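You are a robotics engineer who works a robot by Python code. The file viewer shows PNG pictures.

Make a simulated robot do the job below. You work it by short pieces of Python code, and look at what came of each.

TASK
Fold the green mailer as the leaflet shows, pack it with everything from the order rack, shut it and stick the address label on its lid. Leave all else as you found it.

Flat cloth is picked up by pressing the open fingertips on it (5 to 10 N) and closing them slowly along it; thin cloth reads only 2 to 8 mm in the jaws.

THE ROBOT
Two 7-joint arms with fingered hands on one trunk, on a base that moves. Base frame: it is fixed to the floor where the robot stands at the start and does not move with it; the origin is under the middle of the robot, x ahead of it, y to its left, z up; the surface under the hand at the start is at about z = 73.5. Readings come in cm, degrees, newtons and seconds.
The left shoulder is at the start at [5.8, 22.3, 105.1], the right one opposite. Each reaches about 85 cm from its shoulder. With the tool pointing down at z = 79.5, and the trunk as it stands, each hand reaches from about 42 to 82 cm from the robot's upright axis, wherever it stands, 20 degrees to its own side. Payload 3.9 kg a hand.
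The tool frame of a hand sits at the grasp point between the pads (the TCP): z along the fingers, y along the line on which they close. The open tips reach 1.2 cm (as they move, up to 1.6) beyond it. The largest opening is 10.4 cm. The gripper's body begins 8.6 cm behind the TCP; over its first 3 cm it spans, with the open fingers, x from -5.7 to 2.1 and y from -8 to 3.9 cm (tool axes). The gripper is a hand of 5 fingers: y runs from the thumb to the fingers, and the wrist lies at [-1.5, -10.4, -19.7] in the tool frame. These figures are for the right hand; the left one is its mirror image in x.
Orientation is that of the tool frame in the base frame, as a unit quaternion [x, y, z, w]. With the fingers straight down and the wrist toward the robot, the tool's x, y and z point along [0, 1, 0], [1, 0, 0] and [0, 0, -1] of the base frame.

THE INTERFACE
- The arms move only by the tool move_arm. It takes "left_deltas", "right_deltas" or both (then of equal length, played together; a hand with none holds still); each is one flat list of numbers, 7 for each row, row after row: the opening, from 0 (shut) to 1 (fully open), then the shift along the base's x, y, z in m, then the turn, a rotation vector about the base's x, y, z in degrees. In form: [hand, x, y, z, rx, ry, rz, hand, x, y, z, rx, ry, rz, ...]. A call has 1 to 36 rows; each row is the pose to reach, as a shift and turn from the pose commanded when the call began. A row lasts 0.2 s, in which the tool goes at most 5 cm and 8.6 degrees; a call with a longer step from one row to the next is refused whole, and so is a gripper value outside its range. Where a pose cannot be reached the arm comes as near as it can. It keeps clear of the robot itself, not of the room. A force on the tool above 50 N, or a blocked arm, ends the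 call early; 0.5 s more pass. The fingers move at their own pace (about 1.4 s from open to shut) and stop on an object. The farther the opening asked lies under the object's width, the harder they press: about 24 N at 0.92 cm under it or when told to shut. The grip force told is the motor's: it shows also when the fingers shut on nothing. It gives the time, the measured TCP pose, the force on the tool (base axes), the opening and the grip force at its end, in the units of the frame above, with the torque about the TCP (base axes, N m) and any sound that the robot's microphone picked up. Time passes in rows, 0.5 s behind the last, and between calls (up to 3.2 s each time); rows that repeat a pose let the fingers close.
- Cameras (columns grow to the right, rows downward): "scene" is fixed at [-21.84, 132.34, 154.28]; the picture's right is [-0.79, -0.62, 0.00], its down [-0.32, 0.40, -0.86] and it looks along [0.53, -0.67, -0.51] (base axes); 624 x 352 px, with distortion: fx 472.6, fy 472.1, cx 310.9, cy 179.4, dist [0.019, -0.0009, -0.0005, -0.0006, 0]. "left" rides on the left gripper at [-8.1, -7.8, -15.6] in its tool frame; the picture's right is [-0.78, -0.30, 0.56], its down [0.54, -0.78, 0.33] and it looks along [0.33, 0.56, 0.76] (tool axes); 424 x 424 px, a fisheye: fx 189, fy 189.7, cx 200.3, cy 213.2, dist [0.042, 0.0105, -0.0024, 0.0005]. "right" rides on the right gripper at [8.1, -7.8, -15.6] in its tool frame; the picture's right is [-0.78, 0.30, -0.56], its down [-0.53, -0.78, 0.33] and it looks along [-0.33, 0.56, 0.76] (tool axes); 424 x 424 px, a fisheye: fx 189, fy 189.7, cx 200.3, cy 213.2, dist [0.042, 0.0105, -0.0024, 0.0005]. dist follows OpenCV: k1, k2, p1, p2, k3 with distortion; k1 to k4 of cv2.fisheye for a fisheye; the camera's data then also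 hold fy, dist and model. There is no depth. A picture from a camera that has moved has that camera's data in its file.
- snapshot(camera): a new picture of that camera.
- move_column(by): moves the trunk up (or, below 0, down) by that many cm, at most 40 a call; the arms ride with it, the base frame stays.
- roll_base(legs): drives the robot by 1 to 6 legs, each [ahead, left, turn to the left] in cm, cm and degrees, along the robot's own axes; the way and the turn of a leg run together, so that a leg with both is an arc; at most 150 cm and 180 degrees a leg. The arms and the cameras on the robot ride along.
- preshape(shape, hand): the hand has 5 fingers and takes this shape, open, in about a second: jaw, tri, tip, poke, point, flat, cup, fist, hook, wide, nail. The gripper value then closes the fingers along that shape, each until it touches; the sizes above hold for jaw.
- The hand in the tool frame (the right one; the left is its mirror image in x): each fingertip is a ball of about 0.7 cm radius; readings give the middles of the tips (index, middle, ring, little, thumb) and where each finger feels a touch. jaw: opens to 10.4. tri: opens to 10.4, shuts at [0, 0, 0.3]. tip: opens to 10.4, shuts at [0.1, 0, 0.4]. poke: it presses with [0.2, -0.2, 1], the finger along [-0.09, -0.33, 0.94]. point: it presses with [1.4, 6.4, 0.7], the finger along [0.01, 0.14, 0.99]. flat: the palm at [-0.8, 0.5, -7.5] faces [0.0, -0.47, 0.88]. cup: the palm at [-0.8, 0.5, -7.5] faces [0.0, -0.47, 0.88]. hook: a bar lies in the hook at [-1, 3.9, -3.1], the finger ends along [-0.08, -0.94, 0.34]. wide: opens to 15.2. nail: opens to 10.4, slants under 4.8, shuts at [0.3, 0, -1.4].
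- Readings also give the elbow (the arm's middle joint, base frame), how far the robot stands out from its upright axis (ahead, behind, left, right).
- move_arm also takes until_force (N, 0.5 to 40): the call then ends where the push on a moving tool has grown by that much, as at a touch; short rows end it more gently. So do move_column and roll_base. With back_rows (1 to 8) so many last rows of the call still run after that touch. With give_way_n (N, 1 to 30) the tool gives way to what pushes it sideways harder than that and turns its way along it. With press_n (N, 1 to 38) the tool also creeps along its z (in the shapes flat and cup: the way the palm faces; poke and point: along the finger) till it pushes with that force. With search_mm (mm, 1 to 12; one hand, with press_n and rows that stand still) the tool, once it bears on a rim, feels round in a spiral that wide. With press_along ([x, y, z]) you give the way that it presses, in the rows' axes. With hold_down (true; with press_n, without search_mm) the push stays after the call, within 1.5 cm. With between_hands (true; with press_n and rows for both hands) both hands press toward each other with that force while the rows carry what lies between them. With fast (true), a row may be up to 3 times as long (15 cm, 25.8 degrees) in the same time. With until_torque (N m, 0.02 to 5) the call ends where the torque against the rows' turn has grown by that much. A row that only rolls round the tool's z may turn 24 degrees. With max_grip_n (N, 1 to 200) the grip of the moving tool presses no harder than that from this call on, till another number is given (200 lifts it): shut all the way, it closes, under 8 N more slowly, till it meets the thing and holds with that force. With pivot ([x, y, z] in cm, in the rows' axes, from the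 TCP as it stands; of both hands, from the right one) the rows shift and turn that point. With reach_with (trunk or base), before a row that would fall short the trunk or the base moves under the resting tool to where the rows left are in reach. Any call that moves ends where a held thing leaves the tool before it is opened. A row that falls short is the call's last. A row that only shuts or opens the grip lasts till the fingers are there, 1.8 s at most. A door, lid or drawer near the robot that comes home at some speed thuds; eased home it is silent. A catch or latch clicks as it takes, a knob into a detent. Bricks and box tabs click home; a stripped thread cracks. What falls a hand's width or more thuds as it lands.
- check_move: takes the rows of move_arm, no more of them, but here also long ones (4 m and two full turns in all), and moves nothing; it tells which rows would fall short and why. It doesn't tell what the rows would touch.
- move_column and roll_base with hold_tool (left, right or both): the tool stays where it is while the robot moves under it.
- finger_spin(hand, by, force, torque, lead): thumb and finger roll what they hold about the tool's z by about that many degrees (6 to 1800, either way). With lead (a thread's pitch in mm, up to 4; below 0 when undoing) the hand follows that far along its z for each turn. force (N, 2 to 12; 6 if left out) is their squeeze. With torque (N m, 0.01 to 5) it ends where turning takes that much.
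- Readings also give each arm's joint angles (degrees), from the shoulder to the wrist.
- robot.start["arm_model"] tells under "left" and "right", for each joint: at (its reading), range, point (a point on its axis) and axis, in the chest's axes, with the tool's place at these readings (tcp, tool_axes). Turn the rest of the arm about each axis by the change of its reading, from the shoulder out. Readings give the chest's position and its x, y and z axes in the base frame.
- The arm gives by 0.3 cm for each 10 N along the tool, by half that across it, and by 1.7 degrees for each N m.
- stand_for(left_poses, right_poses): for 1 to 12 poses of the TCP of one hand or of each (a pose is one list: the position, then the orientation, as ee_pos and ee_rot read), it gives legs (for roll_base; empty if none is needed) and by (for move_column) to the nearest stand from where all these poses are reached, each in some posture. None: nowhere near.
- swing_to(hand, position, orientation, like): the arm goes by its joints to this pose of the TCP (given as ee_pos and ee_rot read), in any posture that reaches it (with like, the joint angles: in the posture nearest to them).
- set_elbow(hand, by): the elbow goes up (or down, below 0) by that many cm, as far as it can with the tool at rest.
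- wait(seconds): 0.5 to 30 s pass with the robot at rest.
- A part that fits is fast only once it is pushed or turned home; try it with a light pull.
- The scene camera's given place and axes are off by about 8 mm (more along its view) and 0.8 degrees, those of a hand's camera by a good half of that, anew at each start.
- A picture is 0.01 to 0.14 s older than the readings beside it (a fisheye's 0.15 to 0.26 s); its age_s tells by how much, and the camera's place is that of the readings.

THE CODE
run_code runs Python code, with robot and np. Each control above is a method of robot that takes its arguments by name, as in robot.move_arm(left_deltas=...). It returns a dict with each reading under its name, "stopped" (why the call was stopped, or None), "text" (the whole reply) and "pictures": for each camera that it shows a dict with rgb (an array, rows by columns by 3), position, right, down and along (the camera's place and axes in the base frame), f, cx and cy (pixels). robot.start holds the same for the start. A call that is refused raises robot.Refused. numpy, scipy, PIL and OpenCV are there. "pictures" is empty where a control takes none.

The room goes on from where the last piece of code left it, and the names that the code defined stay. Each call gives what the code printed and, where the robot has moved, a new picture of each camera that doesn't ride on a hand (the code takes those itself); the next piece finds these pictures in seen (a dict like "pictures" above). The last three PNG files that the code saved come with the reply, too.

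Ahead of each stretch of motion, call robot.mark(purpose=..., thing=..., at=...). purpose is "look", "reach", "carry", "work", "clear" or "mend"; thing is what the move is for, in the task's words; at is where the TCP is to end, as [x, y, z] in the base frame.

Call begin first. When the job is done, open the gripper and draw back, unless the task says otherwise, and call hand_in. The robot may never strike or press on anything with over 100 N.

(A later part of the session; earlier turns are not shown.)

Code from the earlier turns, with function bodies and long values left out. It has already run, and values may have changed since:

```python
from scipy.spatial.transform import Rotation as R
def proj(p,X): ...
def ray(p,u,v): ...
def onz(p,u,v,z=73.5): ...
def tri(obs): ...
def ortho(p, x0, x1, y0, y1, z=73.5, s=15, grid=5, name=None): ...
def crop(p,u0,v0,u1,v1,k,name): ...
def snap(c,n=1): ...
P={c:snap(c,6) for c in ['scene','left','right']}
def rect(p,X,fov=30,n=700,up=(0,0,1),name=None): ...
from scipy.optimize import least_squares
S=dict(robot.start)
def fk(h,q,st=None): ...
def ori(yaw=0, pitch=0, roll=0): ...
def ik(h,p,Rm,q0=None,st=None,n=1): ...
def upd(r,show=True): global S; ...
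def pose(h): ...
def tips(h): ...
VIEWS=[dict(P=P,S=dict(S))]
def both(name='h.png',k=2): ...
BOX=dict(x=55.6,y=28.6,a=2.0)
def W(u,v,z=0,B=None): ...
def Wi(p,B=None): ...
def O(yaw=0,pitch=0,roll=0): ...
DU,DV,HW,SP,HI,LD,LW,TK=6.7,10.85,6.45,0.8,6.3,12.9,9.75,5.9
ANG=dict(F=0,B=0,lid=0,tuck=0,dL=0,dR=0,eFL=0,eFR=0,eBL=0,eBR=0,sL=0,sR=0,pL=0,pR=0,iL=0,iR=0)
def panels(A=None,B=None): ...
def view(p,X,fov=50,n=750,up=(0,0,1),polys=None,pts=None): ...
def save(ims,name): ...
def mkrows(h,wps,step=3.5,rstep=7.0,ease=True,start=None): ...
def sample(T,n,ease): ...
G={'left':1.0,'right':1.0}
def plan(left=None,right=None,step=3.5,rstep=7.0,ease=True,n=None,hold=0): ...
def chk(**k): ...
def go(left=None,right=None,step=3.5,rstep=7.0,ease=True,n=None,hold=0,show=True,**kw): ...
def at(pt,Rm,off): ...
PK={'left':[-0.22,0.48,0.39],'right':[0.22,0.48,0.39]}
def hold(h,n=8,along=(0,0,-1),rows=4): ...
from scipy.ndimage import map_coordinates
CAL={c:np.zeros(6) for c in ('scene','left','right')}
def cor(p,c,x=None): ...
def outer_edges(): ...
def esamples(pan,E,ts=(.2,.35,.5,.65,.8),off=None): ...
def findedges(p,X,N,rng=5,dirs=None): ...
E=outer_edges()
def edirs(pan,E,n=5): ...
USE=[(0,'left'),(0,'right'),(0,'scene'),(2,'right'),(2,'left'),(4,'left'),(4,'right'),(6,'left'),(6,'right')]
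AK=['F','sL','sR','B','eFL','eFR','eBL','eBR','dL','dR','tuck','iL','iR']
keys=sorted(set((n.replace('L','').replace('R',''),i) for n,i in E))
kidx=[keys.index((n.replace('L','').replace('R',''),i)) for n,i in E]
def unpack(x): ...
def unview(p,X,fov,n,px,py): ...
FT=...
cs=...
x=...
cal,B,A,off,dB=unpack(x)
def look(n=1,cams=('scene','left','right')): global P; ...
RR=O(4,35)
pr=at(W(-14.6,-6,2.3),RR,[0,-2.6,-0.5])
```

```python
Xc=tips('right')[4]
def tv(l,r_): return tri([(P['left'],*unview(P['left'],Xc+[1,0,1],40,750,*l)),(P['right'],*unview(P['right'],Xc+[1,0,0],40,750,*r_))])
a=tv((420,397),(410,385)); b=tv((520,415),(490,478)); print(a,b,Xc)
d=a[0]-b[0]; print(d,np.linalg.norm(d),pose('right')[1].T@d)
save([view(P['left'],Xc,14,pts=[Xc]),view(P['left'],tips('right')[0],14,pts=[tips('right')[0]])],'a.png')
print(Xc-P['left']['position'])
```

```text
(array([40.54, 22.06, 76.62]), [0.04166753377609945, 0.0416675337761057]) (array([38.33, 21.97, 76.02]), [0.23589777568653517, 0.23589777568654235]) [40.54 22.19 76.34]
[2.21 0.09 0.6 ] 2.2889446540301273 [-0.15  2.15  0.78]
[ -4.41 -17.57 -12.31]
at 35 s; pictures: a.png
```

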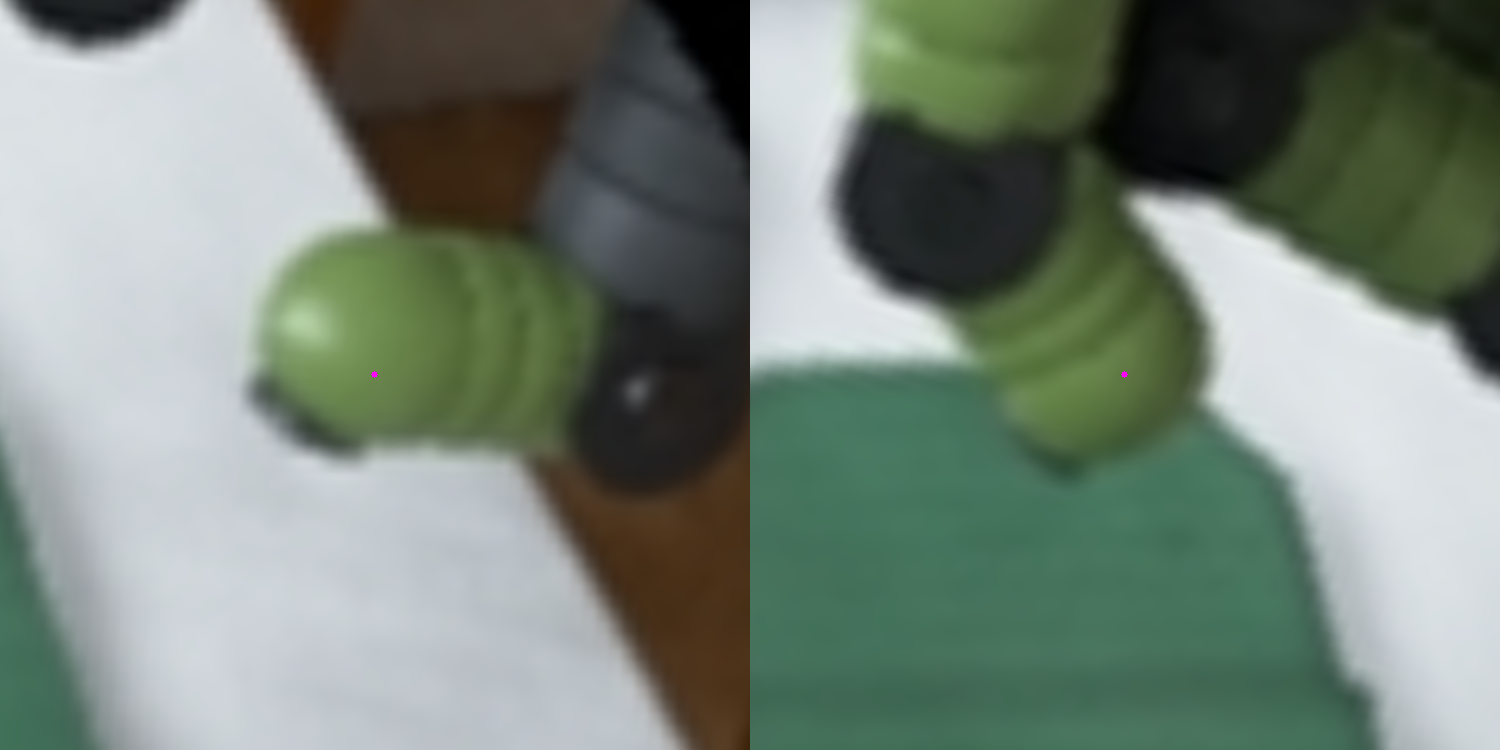

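```python
TH=np.array([0.19,-2.82,-1.47])
RR=O(2,6); p1=at(W(-14.9,-6,1.8),RR,TH)
go(right=[(p1,RR,0.4)],step=2.5,show=False)
go(right=[(p1-[0,0,1.6],RR)],step=0.25,ease=False,until_force=2)
print(S['right_fingertips'],Wi(tips('right'))[[0,4]])
look(3)
save([view(P['left'],tips('right')[4]+[1,0,1],25,pts=tips('right')),view(P['right'],tips('right')[4]+[1,0,0],30,pts=tips('right'),polys=panels())],'a.png')
```

```text
t 38.3 stopped: stopped in row 7 (right hand): the force on the tool changed by as much as was asked; the commanded pose now lies on the row's line, as far along as the tool got
  left [57.31 35.22 74.67] F [1.3, -1.1, 7.6] w 0.0 g 0.1 poke q [60, 40, -77, 96, 70, -36, -9]
  right [44.   21.96 72.98] F [0.5, -0.6, 1.0] w 4.15 g 0.1 nail q [12, 21, -50, 128, -14, -88, 50]
  extra {'left_still pressing with': 8, 'left_touch': [[-0.65, -0.53, 0.78], None, None, None, None], "right joints allow a turn about the tool's z of": [60.0, -290.0], 'stopped in row 7 (right hand)': "the force on the tool changed by as much as was asked; the commanded pose now lies on the row's line, as far along as the tool got"}
[[0.11, 2.76, -1.38], [-0.84, -0.29, -4.8], [-2.46, -0.79, -5.45], [-3.66, -0.78, -6.21], [0.08, -2.85, -1.5]] [[ -9.34  -5.91   1.15]
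 [-14.92  -6.12   0.67]]
at 38 s; pictures: scene, a.png
```

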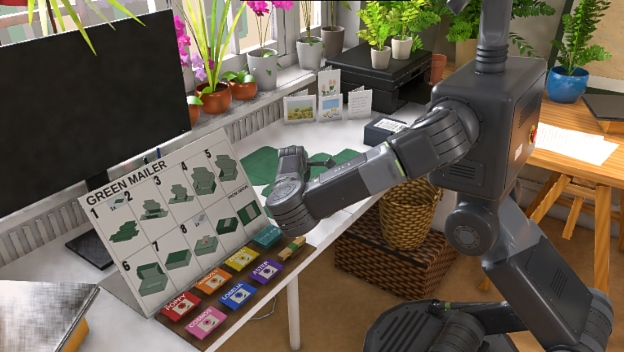

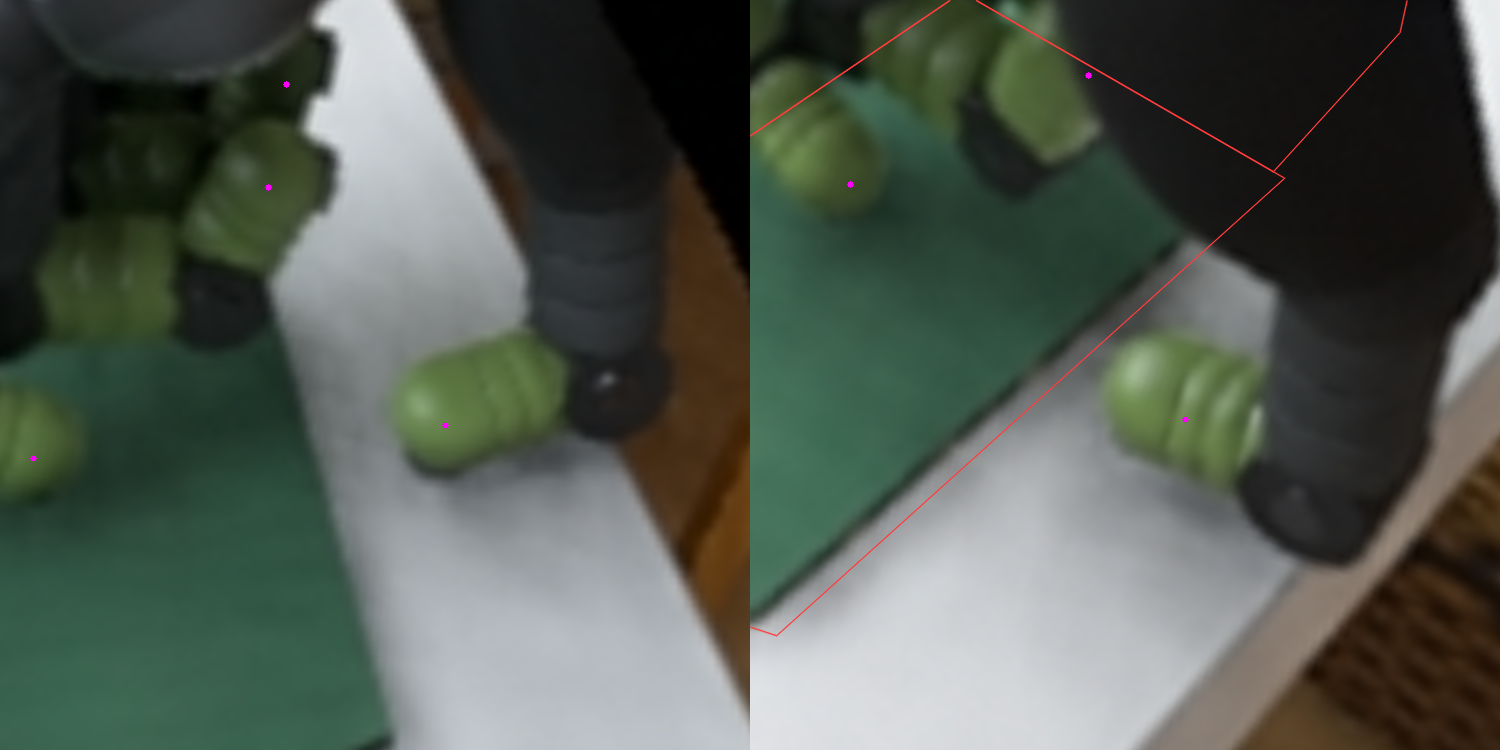

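```python
robot.mark(purpose='work',thing='fold up the front wall of the green mailer',at=list(W(-3,-6,4)))
p0=pose('right')[0]; U=W(1,0)-W(0,0); V=W(0,1)-W(0,0); Z=np.array([0,0,1.])
go(right=[(p0+U*2.2,RR)],step=0.3,ease=False,press_n=2.5,press_along=[0,0,-1],until_force=7)
print(S['right_fingertips'],Wi(tips('right'))[[0,4]])
look(3)
save([view(P['left'],tips('right')[4]+[1,0,1],30,pts=tips('right'),polys=panels()),view(P['right'],tips('right')[4]+[1,0,0],40,pts=tips('right'),polys=panels())],'a.png')
```

```text
t 40.3 stopped: None
  left [57.29 35.42 74.77] F [2.3, 0.9, 7.4] w 0.0 g 0.1 poke q [60, 40, -77, 96, 70, -36, -9]
  right [46.03 22.14 73.16] F [-4.3, -0.3, 1.0] w 4.2 g 0.1 nail q [15, 20, -48, 124, -11, -87, 49]
  extra {'left_still pressing with': 8, 'left_touch': [[-0.65, -0.63, 0.76], None, None, None, None], 'right_touch': [None, None, None, None, [-0.25, -2.69, -0.71]], "right joints allow a turn about the tool's z of": [60.0, -270.0]}
[[0.11, 2.76, -1.38], [-0.84, -0.29, -4.8], [-2.46, -0.79, -5.45], [-3.66, -0.78, -6.21], [0.17, -3.03, -1.51]] [[ -7.29  -5.81   1.31]
 [-13.06  -5.93   0.85]]
at 40 s; pictures: scene, a.png
```

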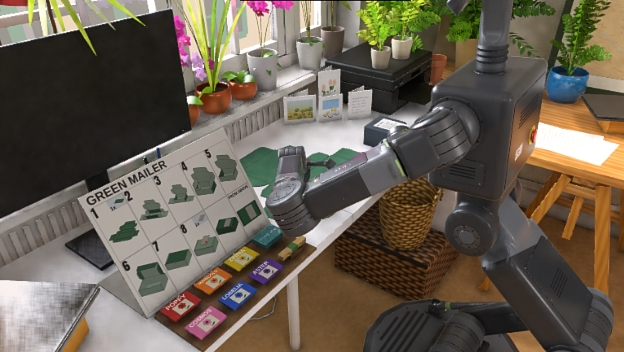

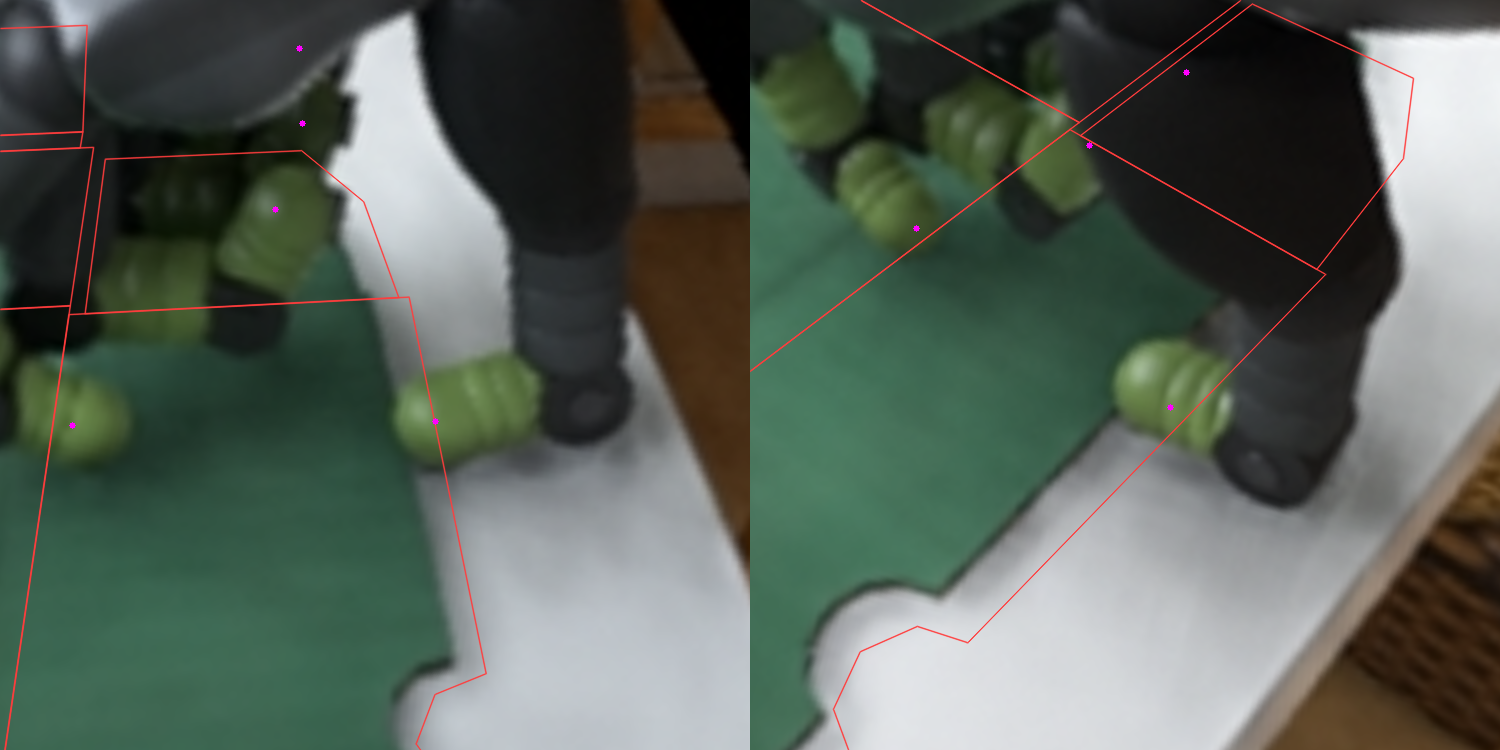

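```python
p0=pose('right')[0]
go(right=[(p0+Z*1.0+U*0.1,RR),(p0+Z*2.2+U*0.4,RR)],step=0.35,ease=False,press_n=3,press_along=list(U))
print(S['right_fingertips'],Wi(tips('right'))[[0,4]])
look(3)
save([view(P['left'],tips('right')[4]+[1,0,0],70,pts=tips('right'),polys=panels()),view(P['right'],tips('right')[4]+[1,2,0],70,pts=tips('right'),polys=panels())],'a.png')
```

```text
t 42.2 stopped: None
  left [57.34 35.39 74.76] F [1.5, -0.8, 7.3] w 0.0 g 0.1 poke q [60, 40, -77, 96, 70, -36, -9]
  right [46.88 22.16 75.34] F [-0.5, 0.4, -0.5] w 4.25 g 0.1 nail q [17, 19, -47, 126, -9, -90, 47]
  extra {'left_still pressing with': 8, 'left_touch': [[-0.7, -0.77, 0.79], None, None, None, None], "right joints allow a turn about the tool's z of": [60.0, -270.0]}
[[0.11, 2.76, -1.38], [-0.84, -0.29, -4.8], [-2.46, -0.79, -5.45], [-3.66, -0.78, -6.21], [0.11, -2.89, -1.56]] [[ -6.44  -5.8    3.49]
 [-12.08  -6.02   3.1 ]]
at 42 s; pictures: scene, a.png
```

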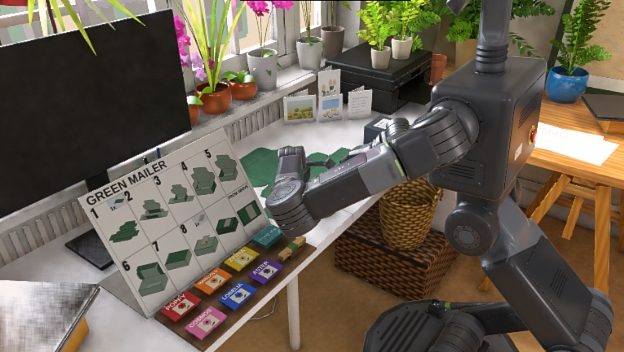

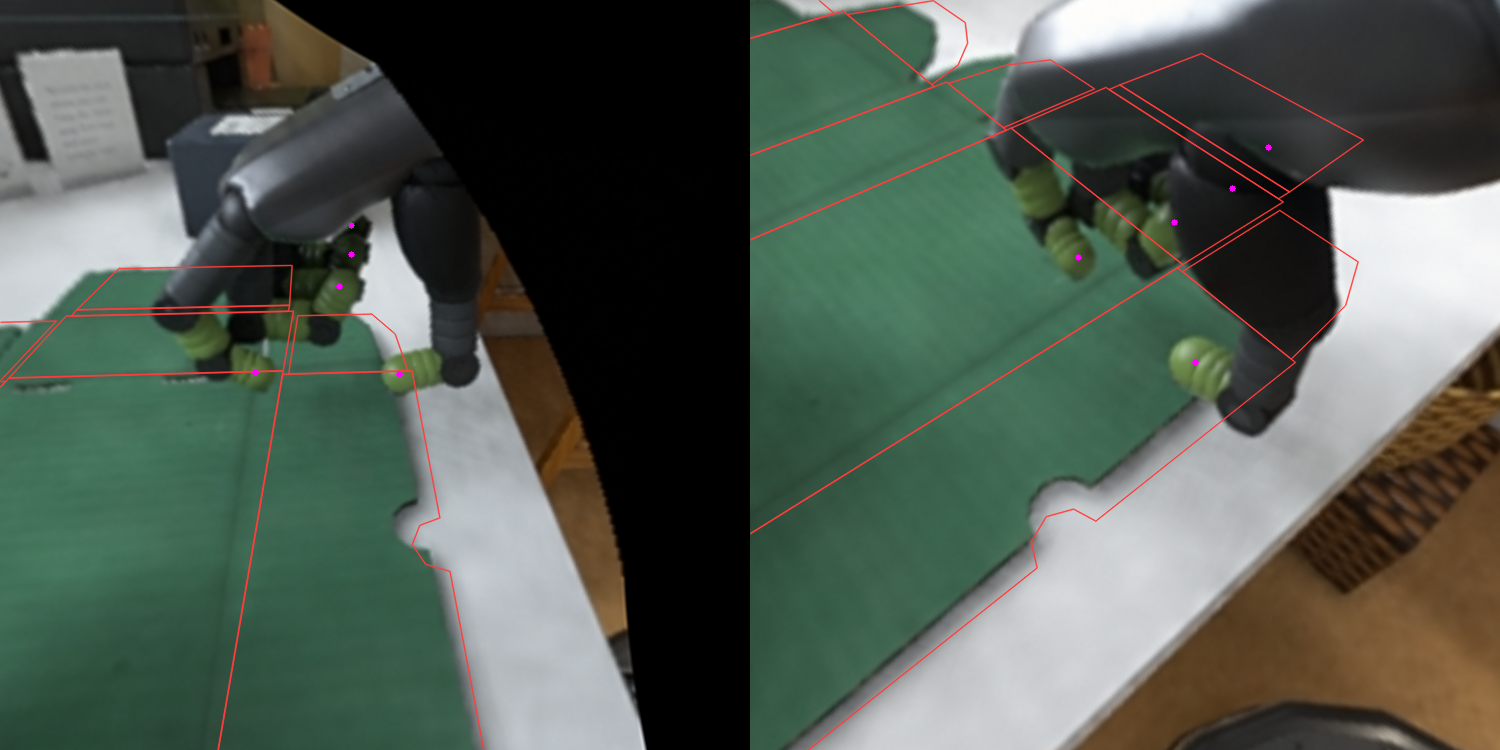

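```python
def fitbox(keys=(),cams=('scene','left','right'),E_=None,rngs=(9,5,2.5),pose_free=True,A0=None,prior=10):
    E_=E_ or E; A0=dict(A0 or ANG); x=np.r_[BOX['x'],BOX['y'],BOX['a'],[A0[k] for k in keys]]; x0=x.copy()
    def un(x): return {**A0,**dict(zip(keys,x[3:]))},dict(BOX,x=x[0],y=x[1],a=x[2])
    for rng in rngs:
        pan=panels(*un(x)); X,N=esamples(pan,E_); obs=[]
        for c in cams:
            o=findedges(P[c],X,N,rng,edirs(pan,E_))
            if o: obs.append((c,np.array([a[0] for a in o]),np.array([a[1] for a in o]),np.array([a[2] for a in o])))
        def res(x):
            X=esamples(panels(*un(x)),E_)[0]
            return np.concatenate([((proj(P[c],X[k])-uv)*n2).sum(1)/(0.6 if c=='scene' else 1.2) for c,k,uv,n2 in obs]+[(x[:3]-x0[:3])/(5 if pose_free else 0.01),(x[3:]-x0[3:])/prior])
        rr=least_squares(res,x,loss='soft_l1'); x=rr.x
    print('fit',x,[(o[0],len(o[1])) for o in obs],'rms',np.sqrt(np.mean(rr.fun**2)).round(2))
    return un(x)
BOX.update(x=56.0,y=28.6,a=4.5)
A,B=fitbox(['F'])
BOX.update(B)
def show(X=None,fov=(26,90,90),name='a.png',n=620,A=None,model=True):
    X=W(0,0,2) if X is None else X
    save([view(P[c],X,f,n,polys=panels(A) if model else None) for c,f in zip(('scene','left','right'),fov)],name)
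show(W(-4,0),A=A)
# table edge
for c,vi in (('left',0),('right',0),('right',2)):
    p=cor(VIEWS[vi]['P'][c],c); im=ortho(p,33,43,-20,55,z=73.55,s=10,grid=0).astype(float)
    pts=[]
    for col in range(10,740,20):
        b=im[:,col,2]; 
        if b[:15].mean()>150 and 15<b[-15:].mean()<110: pts.append((55-col/10,43-(np.argmax(b<(b[:15].mean()+b[-15:].mean())/2))/10))
    pts=np.array(pts); k=np.polyfit(pts[:,0],pts[:,1],1); print(c,len(pts),'edge x at y=28:',np.polyval(k,28),'angle',-np.degrees(k[0]))
```

```text
fit [56.28 28.61  5.42  4.06] [('scene', 48), ('left', 91), ('right', 65)] rms 0.87
left 19 edge x at y=28: 40.74119234831591 angle 2.553464648526356
right 13 edge x at y=28: 38.278058405682756 angle 1.9580957008022195
right 23 edge x at y=28: 41.178339238946236 angle -3.0082270309749783
at 42 s; pictures: a.png
```

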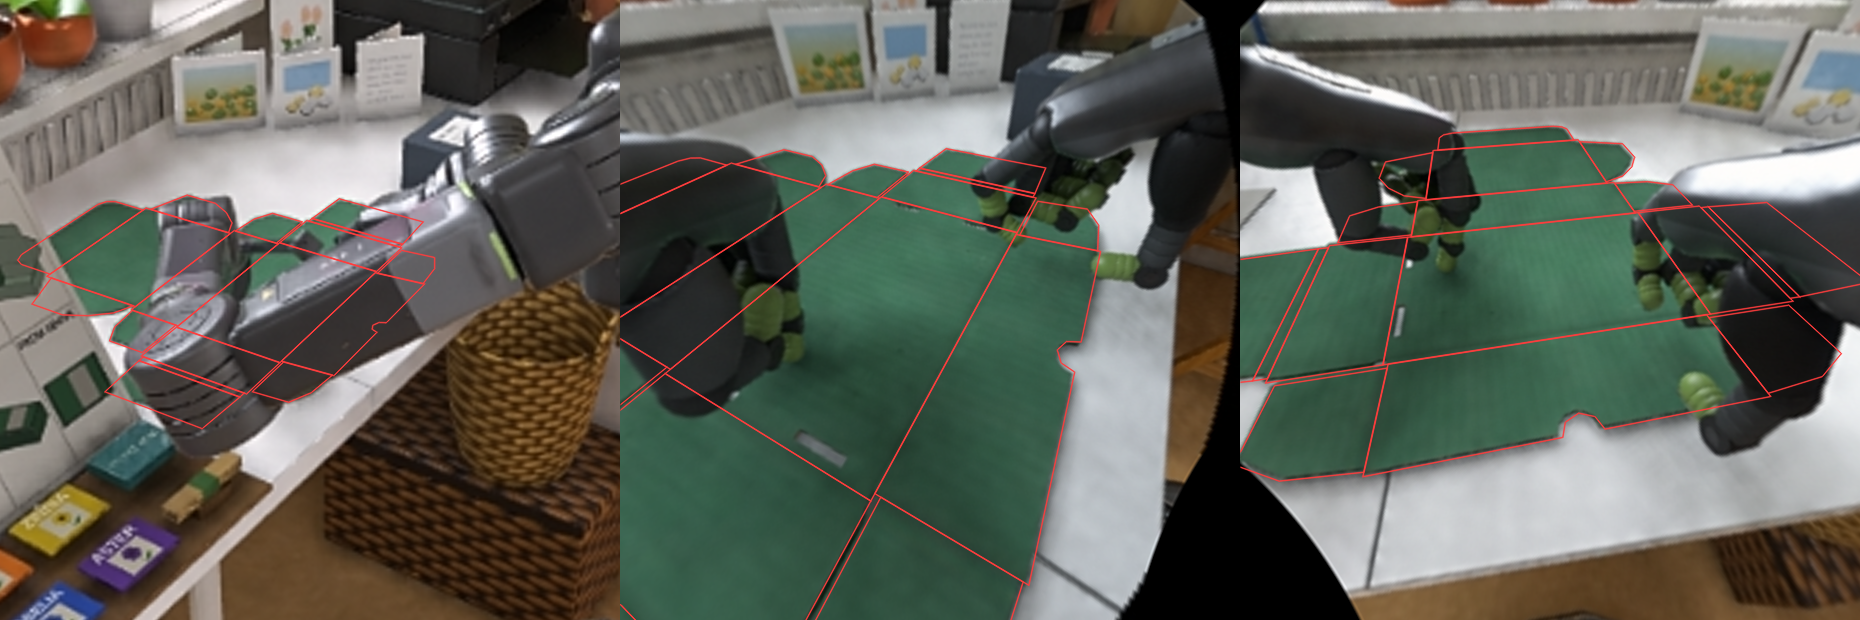

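```python
Pn=P; Bn=dict(BOX)
for vi in range(6,len(VIEWS)):
    P={c:cor(VIEWS[vi]['P'][c],c) for c in VIEWS[vi]['P']}
    BOX.update(x=55.7,y=28.49,a=2.05) if vi<9 else BOX.update(Bn)
    print(vi,end=' '); fitbox(['F','sR','sL','eFL','eFR'],rngs=(5,3,2.5))
P=Pn; BOX.update(Bn)
ims=[]
for vi in (8,10):
    p=cor(VIEWS[vi]['P']['right'],'right'); ims.append(view(p,W(-11,6,0),50))
save(ims,'a.png')
```

```text
6 fit [55.68 28.45  2.11 -0.92  0.1   0.82  4.64  0.83] [('scene', 54), ('left', 114), ('right', 95)] rms 0.72
7 fit [55.69 28.48  2.08  0.53  0.21  0.39  1.25  0.52] [('scene', 53), ('left', 109), ('right', 66)] rms 0.8
8 fit [55.74 28.48  2.19  2.89 -0.03  0.73  1.24  0.  ] [('scene', 52), ('left', 93), ('right', 83)] rms 0.85
9 fit [56.09 28.56  4.44  6.27 -0.47  0.99  1.53 -2.19] [('scene', 49), ('left', 89), ('right', 76)] rms 0.75
10 fit [56.27 28.55  5.55  4.79 -0.16  0.91  1.52 -2.41] [('scene', 46), ('left', 91), ('right', 63)] rms 0.8
at 42 s; pictures: a.png
```

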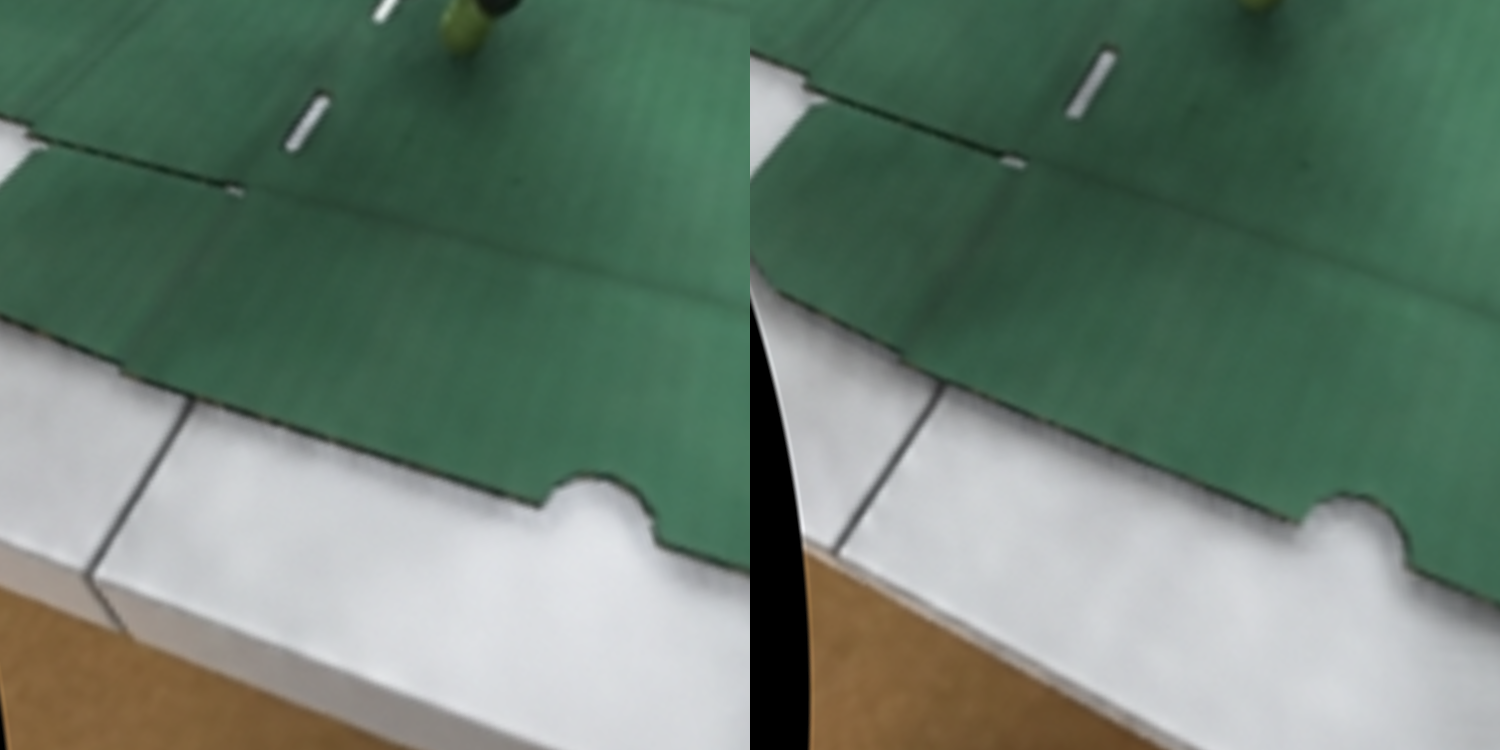

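```python
BOX.update(x=56.27,y=28.58,a=5.5)
robot.mark(purpose='reach',thing='front of the mailer base, to draw it to the table edge',at=list(W(-5.3,-3,1.4)))
RL=ori(-45,20); RR=ori(40,5)
pl=at(W(-5.3,-3,3.0),RL,PK['left'])+[8,0.28,0]
prw=np.array([57,6,90.])
chk(left=[(pose('left')[0]+[0,0,2],None),(pl,RL)],right=[(pose('right')[0]+[0,-3,6],None),(prw,RR)])
go(left=[(pose('left')[0]+[0,0,2],None),(pl,RL)],right=[(pose('right')[0]+[0,-3,6],None),(prw,RR)])
r=upd(robot.roll_base(legs=[[-8,0,0]])); print(S['robot x, y, heading'],Wi(tips('left')[0]),S['left_fingertips'][0])
look(2); A,B=fitbox(['F']); BOX.update(B); show(W(0,0),A=A)
```

```text
9 rows: every row is in reach
left fingertips at the last pose, as now bent (base frame): [[58.0, 26.2, 76.0], [58.1, 27.9, 80.4], [58.8, 29.4, 81.1], [59.5, 30.5, 81.6], [57.2, 26.6, 79.9]]
right fingertips at the last pose, as now bent (base frame): [[58.9, 7.7, 91.7], [56.9, 4.9, 94.6], [57.6, 3.2, 95.4], [58.2, 2.3, 96.1], [54.5, 4.1, 91.2]]
t 45.2 stopped: None
  left [58.82 25.93 75.97] F [-0.3, 0.1, 0.5] w 0.0 g 0.0 poke q [50, 27, -67, 98, 32, -39, 22]
  right [56.75  6.13 89.95] F [0.1, 0.2, 0.4] w 4.25 g 0.0 nail q [36, 43, -14, 114, 62, -84, -4]
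  extra {"left joints allow a turn about the tool's z of": [20.0, -100.0], "right joints allow a turn about the tool's z of": [70.0, -180.0]}
t 46.9 stopped: None
  left [50.75 25.61 75.96] F [0.3, 0.4, 0.4] w 0.0 g 0.1 poke q [49, 27, -67, 98, 32, -39, 22]
  right [48.66  5.72 89.96] F [0.8, 0.2, 0.5] w 4.25 g 0.1 nail q [36, 43, -14, 114, 62, -84, -4]
[-0.93, 27.5, 1.7] [-5.95 -2.67  2.24] [-0.29, 0.0, 0.23]
fit [56.31 28.62  5.29  1.31] [('scene', 99), ('left', 49), ('right', 136)] rms 0.71
at 47 s; pictures: scene, a.png
```

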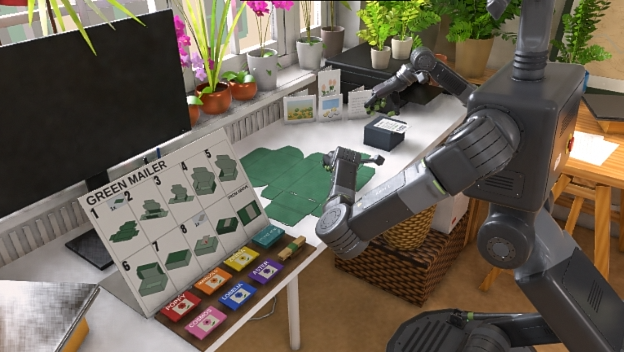

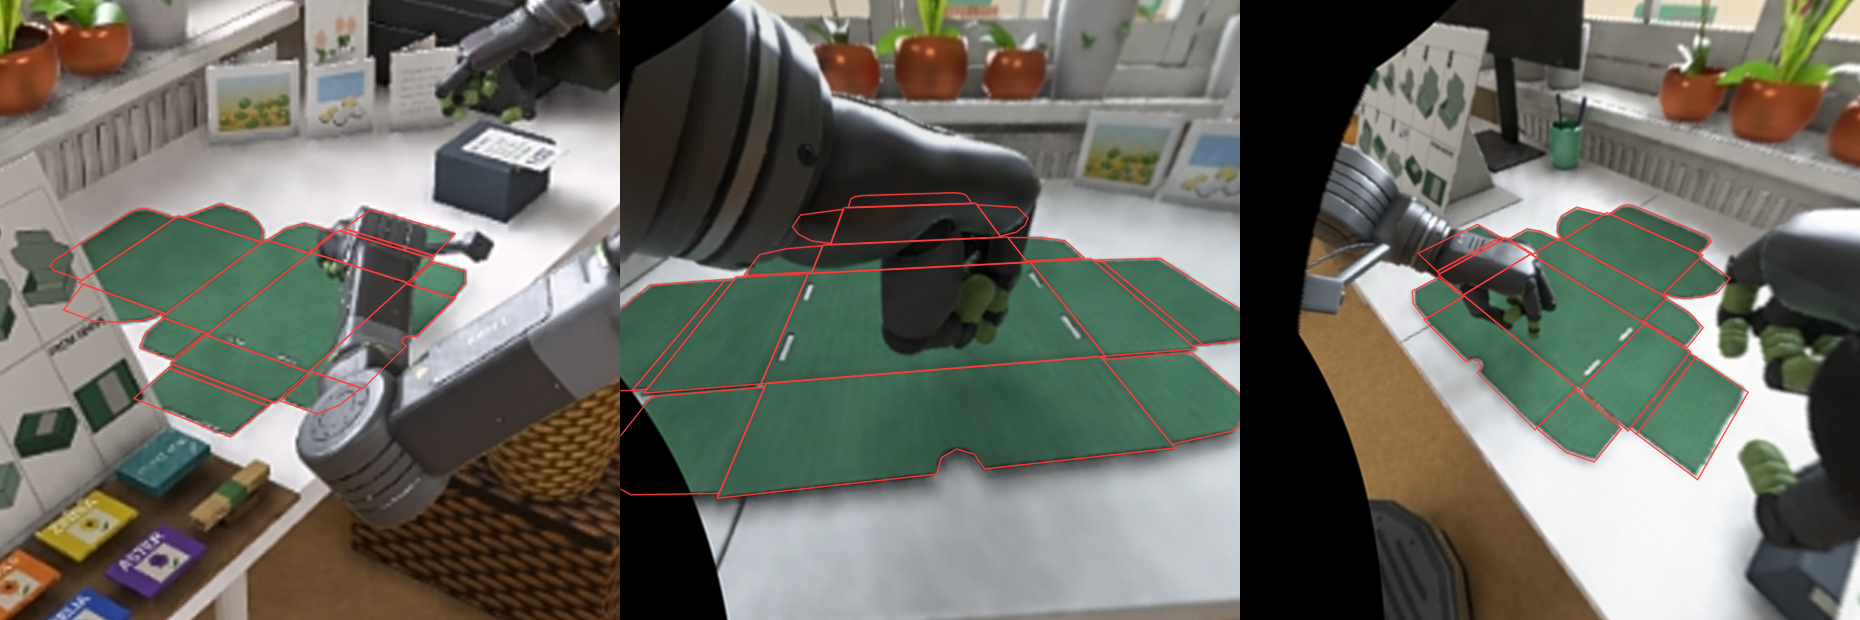

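```python
def tipoff(h,i=0): return np.array(S[h+'_fingertips'][i])
p1=at(W(-5.5,-3,1.6),RL,tipoff('left'))
go(left=[(p1,RL),(p1-[0,0,1.2],RL)],step=0.4,ease=False,until_force=2.5)
robot.mark(purpose='work',thing='draw the green mailer over the table edge',at=[37,25.3,74.5])
p0=pose('left')[0]; t=tips('left')[0]; d=np.array([39.2-t[0],(39.2-t[0])*0.035,0])
go(left=[(p0+d,RL)],step=1.2,press_n=4,press_along=[0,0,-1])
print(tips('left')[0])
BOX['x']+=d[0]; BOX['y']+=d[1]; BOX['a']=4
look(2); A,B=fitbox(['F'],rngs=(12,8,5,2.5)); BOX.update(B); show(W(0,0),A=A)
```

```text
t 48.7 stopped: stopped in row 6 (left hand): the force on the tool changed by as much as was asked; the commanded pose now lies on the row's line, as far along as the tool got
  left [51.33 25.47 74.66] F [-0.1, 0.0, -0.5] w 0.0 g 0.0 poke q [49, 26, -67, 95, 31, -36, 22]
  right [48.64  5.73 89.98] F [-0.9, -0.3, 0.7] w 4.25 g 0.0 nail q [36, 43, -14, 114, 62, -84, -4]
  extra {'left_touch': [[-0.26, -0.01, 0.99], None, None, None, None], "left joints allow a turn about the tool's z of": [20.0, -90.0], 'stopped in row 6 (left hand)': "the force on the tool changed by as much as was asked; the commanded pose now lies on the row's line, as far along as the tool got"}
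t 51.6 stopped: None
  left [39.02 25.02 74.61] F [1.8, 0.2, 3.7] w 0.0 g 0.1 poke q [32, 30, -64, 118, 12, -48, 31]
  right [48.57  5.77 89.91] F [0.0, -0.1, 1.2] w 4.25 g 0.1 nail q [36, 43, -14, 114, 62, -84, -4]
  extra {'left_touch': [[-0.75, -0.48, 0.76], None, None, None, None], "left joints allow a turn about the tool's z of": [50.0, -80.0]}
[38.27 25.13 74.46]
fit [45.62 27.89 -4.57  4.04] [('scene', 110), ('left', 50), ('right', 110)] rms 0.46
at 52 s; pictures: scene, a.png
```

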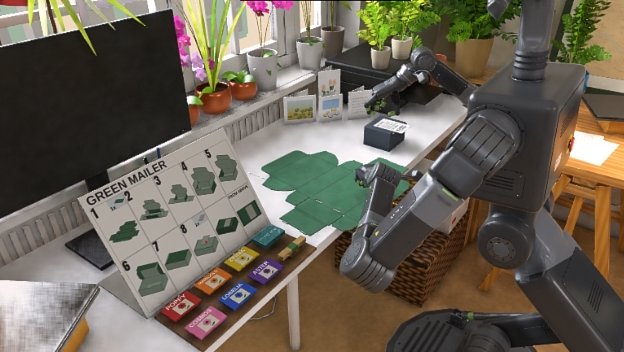

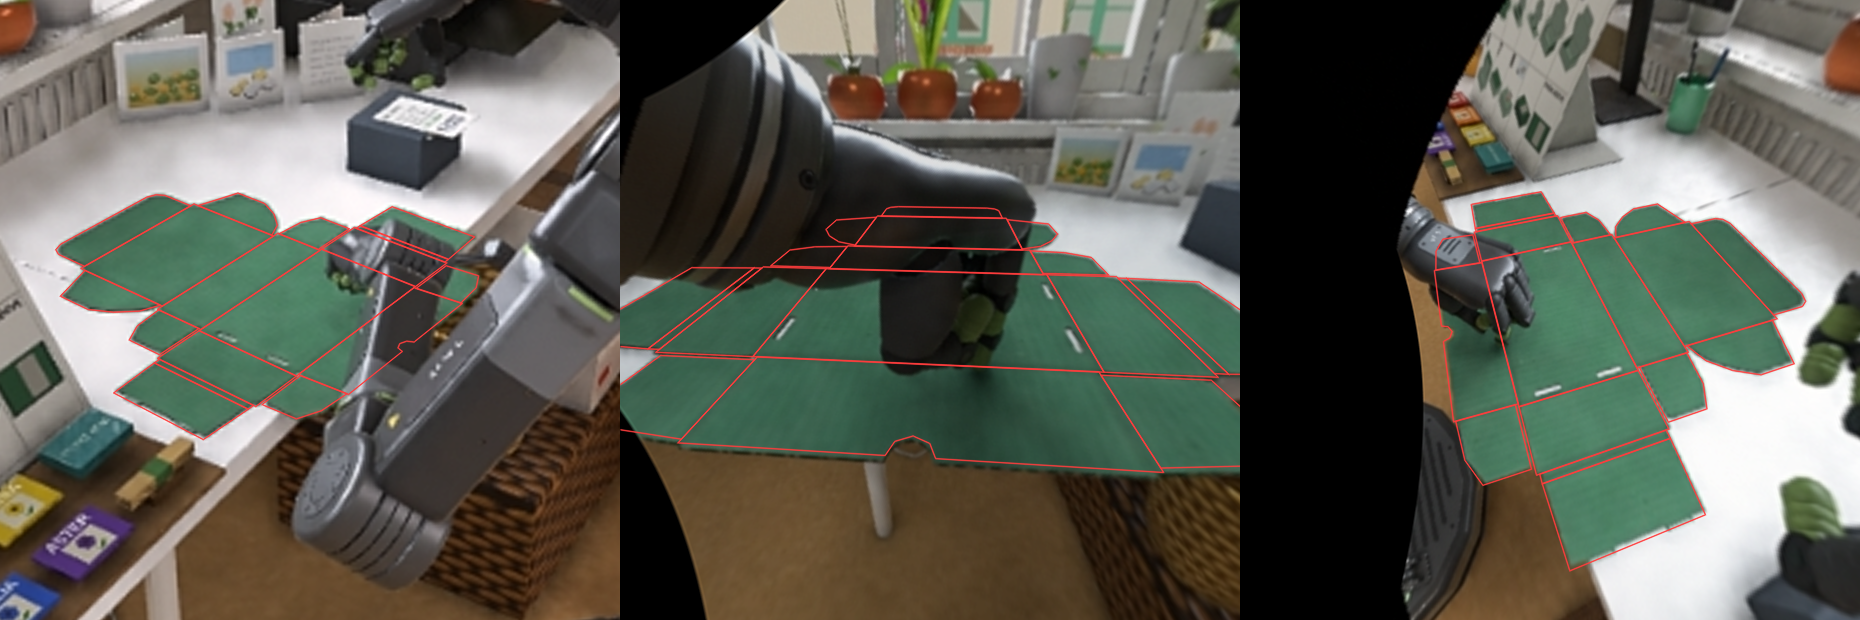

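```python
robot.mark(purpose='mend',thing='square the green mailer to the table edge',at=list(W(-1.5,1,1.3)))
RL=ori(-28,-1)
p1=at(W(-5.2,2.5,3.5),RL,[0,-4.05,0.25])
go(left=[(pose('left')[0]+[0,0,2],None),(p1,RL)],show=False)
r=upd(robot.preshape(shape='jaw',hand='left'),False); G['left']=1.0
go(left=[(p1-[0,0,1.6],RL,0.65)],hold=1,n=3,show=False)
print(S['left_fingertips'],Wi(tips('left')))
go(left=[(p1-[0,0,3.0],RL)],step=0.3,ease=False,until_force=4)
print(Wi(tips('left')))
```

```text
[[-0.54, 3.87, 0.46], [1.04, 4.17, 0.37], [2.75, 4.21, 0.08], [4.33, 4.3, -1.31], [-0.03, -3.75, 0.28]] [[ 1.7  -1.07  1.56]
 [ 2.6   0.26  1.65]
 [ 3.32  1.81  1.94]
 [ 4.05  3.22  3.33]
 [-5.09  2.43  1.83]]
t 56.9 stopped: stopped in row 5 (left hand): the force on the tool changed by as much as was asked; the commanded pose now lies on the row's line, as far along as the tool got
  left [44.31 28.99 75.14] F [-0.5, -0.1, 2.5] w 6.65 g 0.1 jaw q [43, 22, -60, 108, 24, -76, 36]
  right [48.59  5.75 89.89] F [0.9, 0.2, 0.6] w 4.25 g 0.1 nail q [36, 43, -14, 114, 62, -84, -4]
  extra {'left_touch': [None, [0.77, 3.99, 1.21], None, None, None], "left joints allow a turn about the tool's z of": [200.0, -70.0], 'stopped in row 5 (left hand)': "the force on the tool changed by as much as was asked; the commanded pose now lies on the row's line, as far along as the tool got"}
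[[ 2.18 -1.19  1.23]
 [ 2.7   0.4   1.19]
 [ 3.56  1.84  1.53]
 [ 4.28  3.25  2.93]
 [-5.21  2.63  1.33]]
at 57 s; pictures: scene
```

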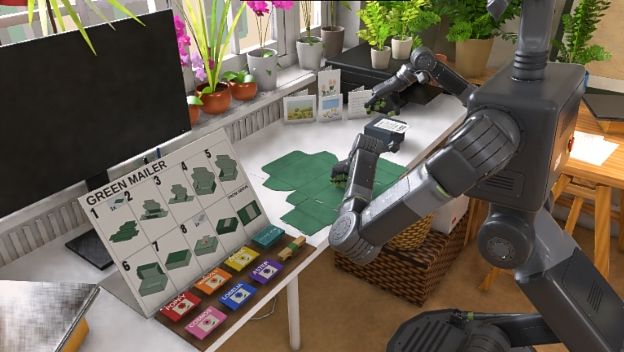

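```python
def carry(h,Bn,Rm=None):
    p,Ra=pose(h); Ra=Ra if Rm is None else Rm; l=Wi(p); Rz=R.from_euler('z',Bn['a']-BOX['a'],degrees=True).as_matrix()
    return W(l[0],l[1],l[2],Bn),Rz@Ra
r=robot.move_arm(left_deltas=[G['left'],0,0,0,0,0,0]*3,press_n=8,press_along=[0,0,-1]); upd(r)
Bn=dict(BOX,x=42.0,y=28.3,a=2.0)
p1,RL=carry('left',Bn,ori(-28,0))
go(left=[(p1,RL)],step=0.6,rstep=1.2,press_n=8,press_along=[0,0,-1])
BOX.update(Bn)
look(2); A,B=fitbox(['F'],rngs=(12,8,5,2.5)); BOX.update(B); show(W(0,0),A=A); print(Wi(tips('left')))
```

```text
t 58.0 stopped: None
  left [44.33 28.92 74.92] F [-0.2, -0.2, 6.2] w 6.69 g 0.1 jaw q [43, 22, -60, 108, 23, -76, 36]
  right [48.54  5.75 89.93] F [0.5, -0.4, -0.5] w 4.25 g 0.0 nail q [36, 43, -14, 114, 62, -84, -4]
  extra {'left_mean force': [-0.31, 0.2, 5.19], 'left_touch': [[-1.01, 4.45, 1.05], [0.93, 3.92, 1.17], None, None, None], 'right_mean force': [0.2, -0.05, -0.14], "left joints allow a turn about the tool's z of": [200.0, -70.0]}
t 60.1 stopped: None
  left [40.64 29.05 75.03] F [2.4, -1.7, 8.1] w 6.6 g 0.0 jaw q [38, 22, -61, 115, 15, -83, 44]
  right [48.56  5.74 89.92] F [0.6, 0.6, -0.2] w 4.25 g 0.0 nail q [36, 43, -14, 114, 62, -84, -4]
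  extra {'left_touch': [None, [0.92, 3.81, 1.19], None, None, None], "left joints allow a turn about the tool's z of": [220.0, -60.0]}
fit [45.28 27.93 -4.74 19.42] [('scene', 110), ('left', 72), ('right', 104)] rms 0.76
[[-0.91 -1.02  1.16]
 [-0.82  0.65  1.09]
 [ 0.11  2.15  1.45]
 [ 0.65  3.64  2.84]
 [-8.74  1.92  1.2 ]]
at 60 s; pictures: scene, a.png
```

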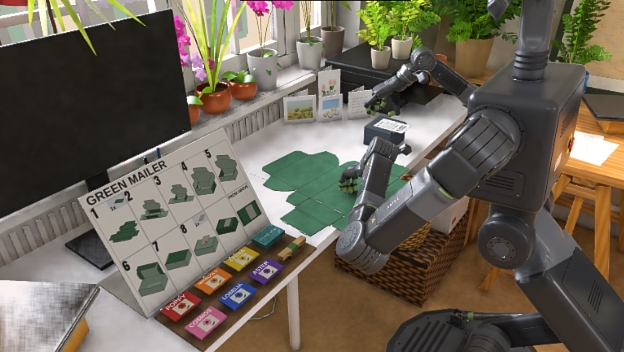

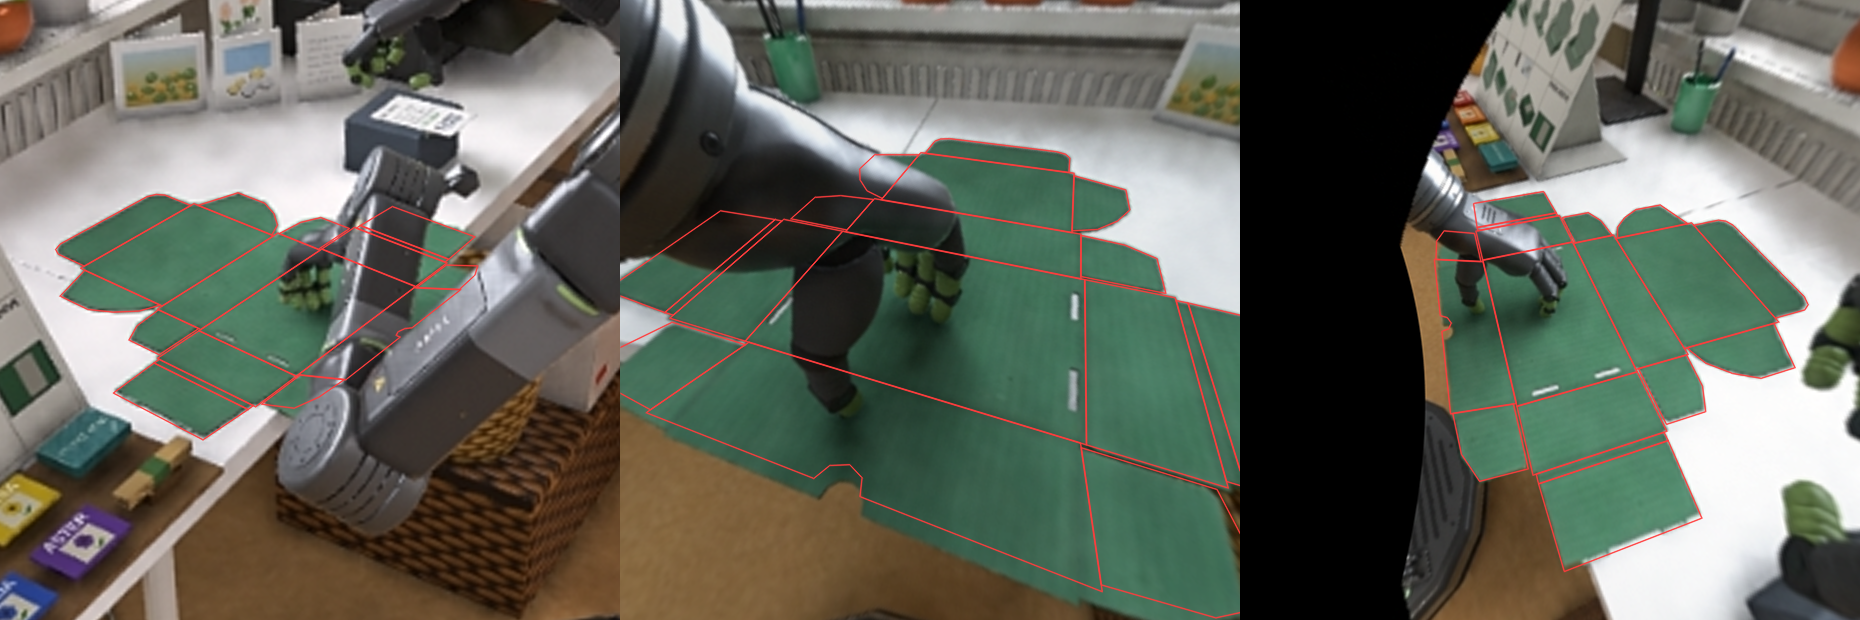

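```python
ANG['F']=2
RL=ori(-42,0.5)
p1=at(W(-4.9,5.5,2.0),RL,[0,-5.95,0.2])
go(left=[(pose('left')[0]+[0,0,1.0],None,0.8),(p1,RL,1.0)],hold=1,step=2,show=False)
go(left=[(p1-[0,0,1.3],RL)],step=0.3,ease=False,until_force=4,show=False)
r=robot.move_arm(left_deltas=[G['left'],0,0,0,0,0,0]*2,press_n=6,press_along=[0,0,-1]); upd(r)
print(S['left_fingertips'],Wi(tips('left')))
```

```text
t 64.0 stopped: None
  left [45.16 29.73 74.78] F [-0.7, 1.2, 5.9] w 9.85 g 0.1 jaw q [45, 26, -59, 105, 36, -67, 19]
  right [48.57  5.76 89.92] F [0.0, 0.1, 0.3] w 4.25 g 0.1 nail q [36, 43, -14, 114, 62, -84, -4]
  extra {'left_mean force': [-0.44, 0.45, 3.66], 'left_touch': [None, [0.81, 6.17, 1.16], None, None, None], 'right_mean force': [-0.19, 0.19, 0.28], "left joints allow a turn about the tool's z of": [180.0, -90.0]}
[[-0.69, 5.83, 0.34], [1.1, 5.89, 0.41], [2.78, 6.04, 0.1], [4.31, 5.74, -1.87], [0.02, -6.03, 0.19]] [[ 3.97 -2.28  1.01]
 [ 5.1  -0.89  0.94]
 [ 6.23  0.36  1.25]
 [ 6.89  1.78  3.22]
 [-5.06  5.44  1.01]]
at 64 s; pictures: scene
```

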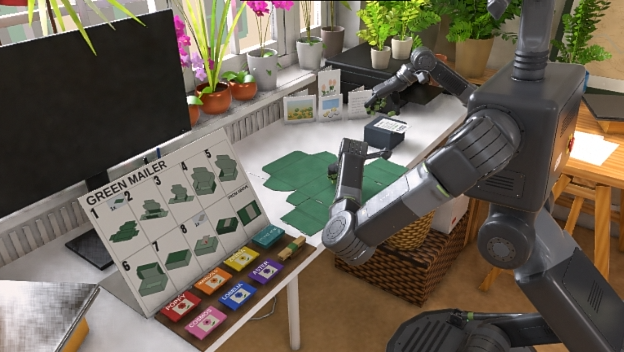

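```python
TU=np.array([np.cos(np.radians(2)),np.sin(np.radians(2)),0]); TV=np.array([-TU[1],TU[0],0])
def edge(p): return (np.array(p)-[38.3,28,0])@TU
RL=ori(-42,4); t=tips('left')[4]; p1=at(t,RL,tipoff('left',4))
go(left=[(p1,RL)],n=3,ease=False,press_n=4,press_along=[0,0,-1])
t=tips('left')[4]; d=-TU*(edge(t)-0.4); print(d)
go(left=[(pose('left')[0]+d,RL)],step=0.5,press_n=4,press_along=[0,0,-1])
BOX['x']+=d[0]*0.8; BOX['a']+=3
look(2); A,B=fitbox([],rngs=(12,8,5,2.5)); BOX.update(B); show(W(0,0),A=A); print(Wi(tips('left')),edge(tips('left')[4]))
```

```text
t 65.1 stopped: None
  left [45.19 29.82 74.89] F [1.4, 1.3, 2.9] w 9.85 g 0.1 jaw q [44, 27, -59, 106, 34, -64, 19]
  right [48.59  5.76 89.91] F [-0.5, 0.2, -0.2] w 4.25 g 0.1 nail q [36, 43, -14, 114, 62, -84, -4]
  extra {'left_touch': [None, None, None, None, [-0.05, -6.02, 0.75]], "left joints allow a turn about the tool's z of": [190.0, -90.0]}
[-2.22 -0.08 -0.  ]
t 66.8 stopped: None
  left [43.08 29.84 74.98] F [2.3, 0.4, 4.2] w 9.9 g 0.1 jaw q [41, 28, -59, 111, 32, -65, 21]
  right [48.59  5.77 89.91] F [-0.3, 0.4, 0.1] w 4.25 g 0.1 nail q [36, 43, -14, 114, 62, -84, -4]
  extra {'left_touch': [None, None, None, None, [-0.03, -6.01, 0.68]], "left joints allow a turn about the tool's z of": [200.0, -90.0]}
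fit [44.59 28.06 -4.13] [('scene', 83), ('left', 71), ('right', 99)] rms 0.5
[[ 2.53 -2.49  1.52]
 [ 3.65 -1.13  1.45]
 [ 4.83  0.12  1.77]
 [ 5.44  1.59  3.72]
 [-6.22  5.26  0.92]] 0.6653262475968931
at 67 s; pictures: scene, a.png
```

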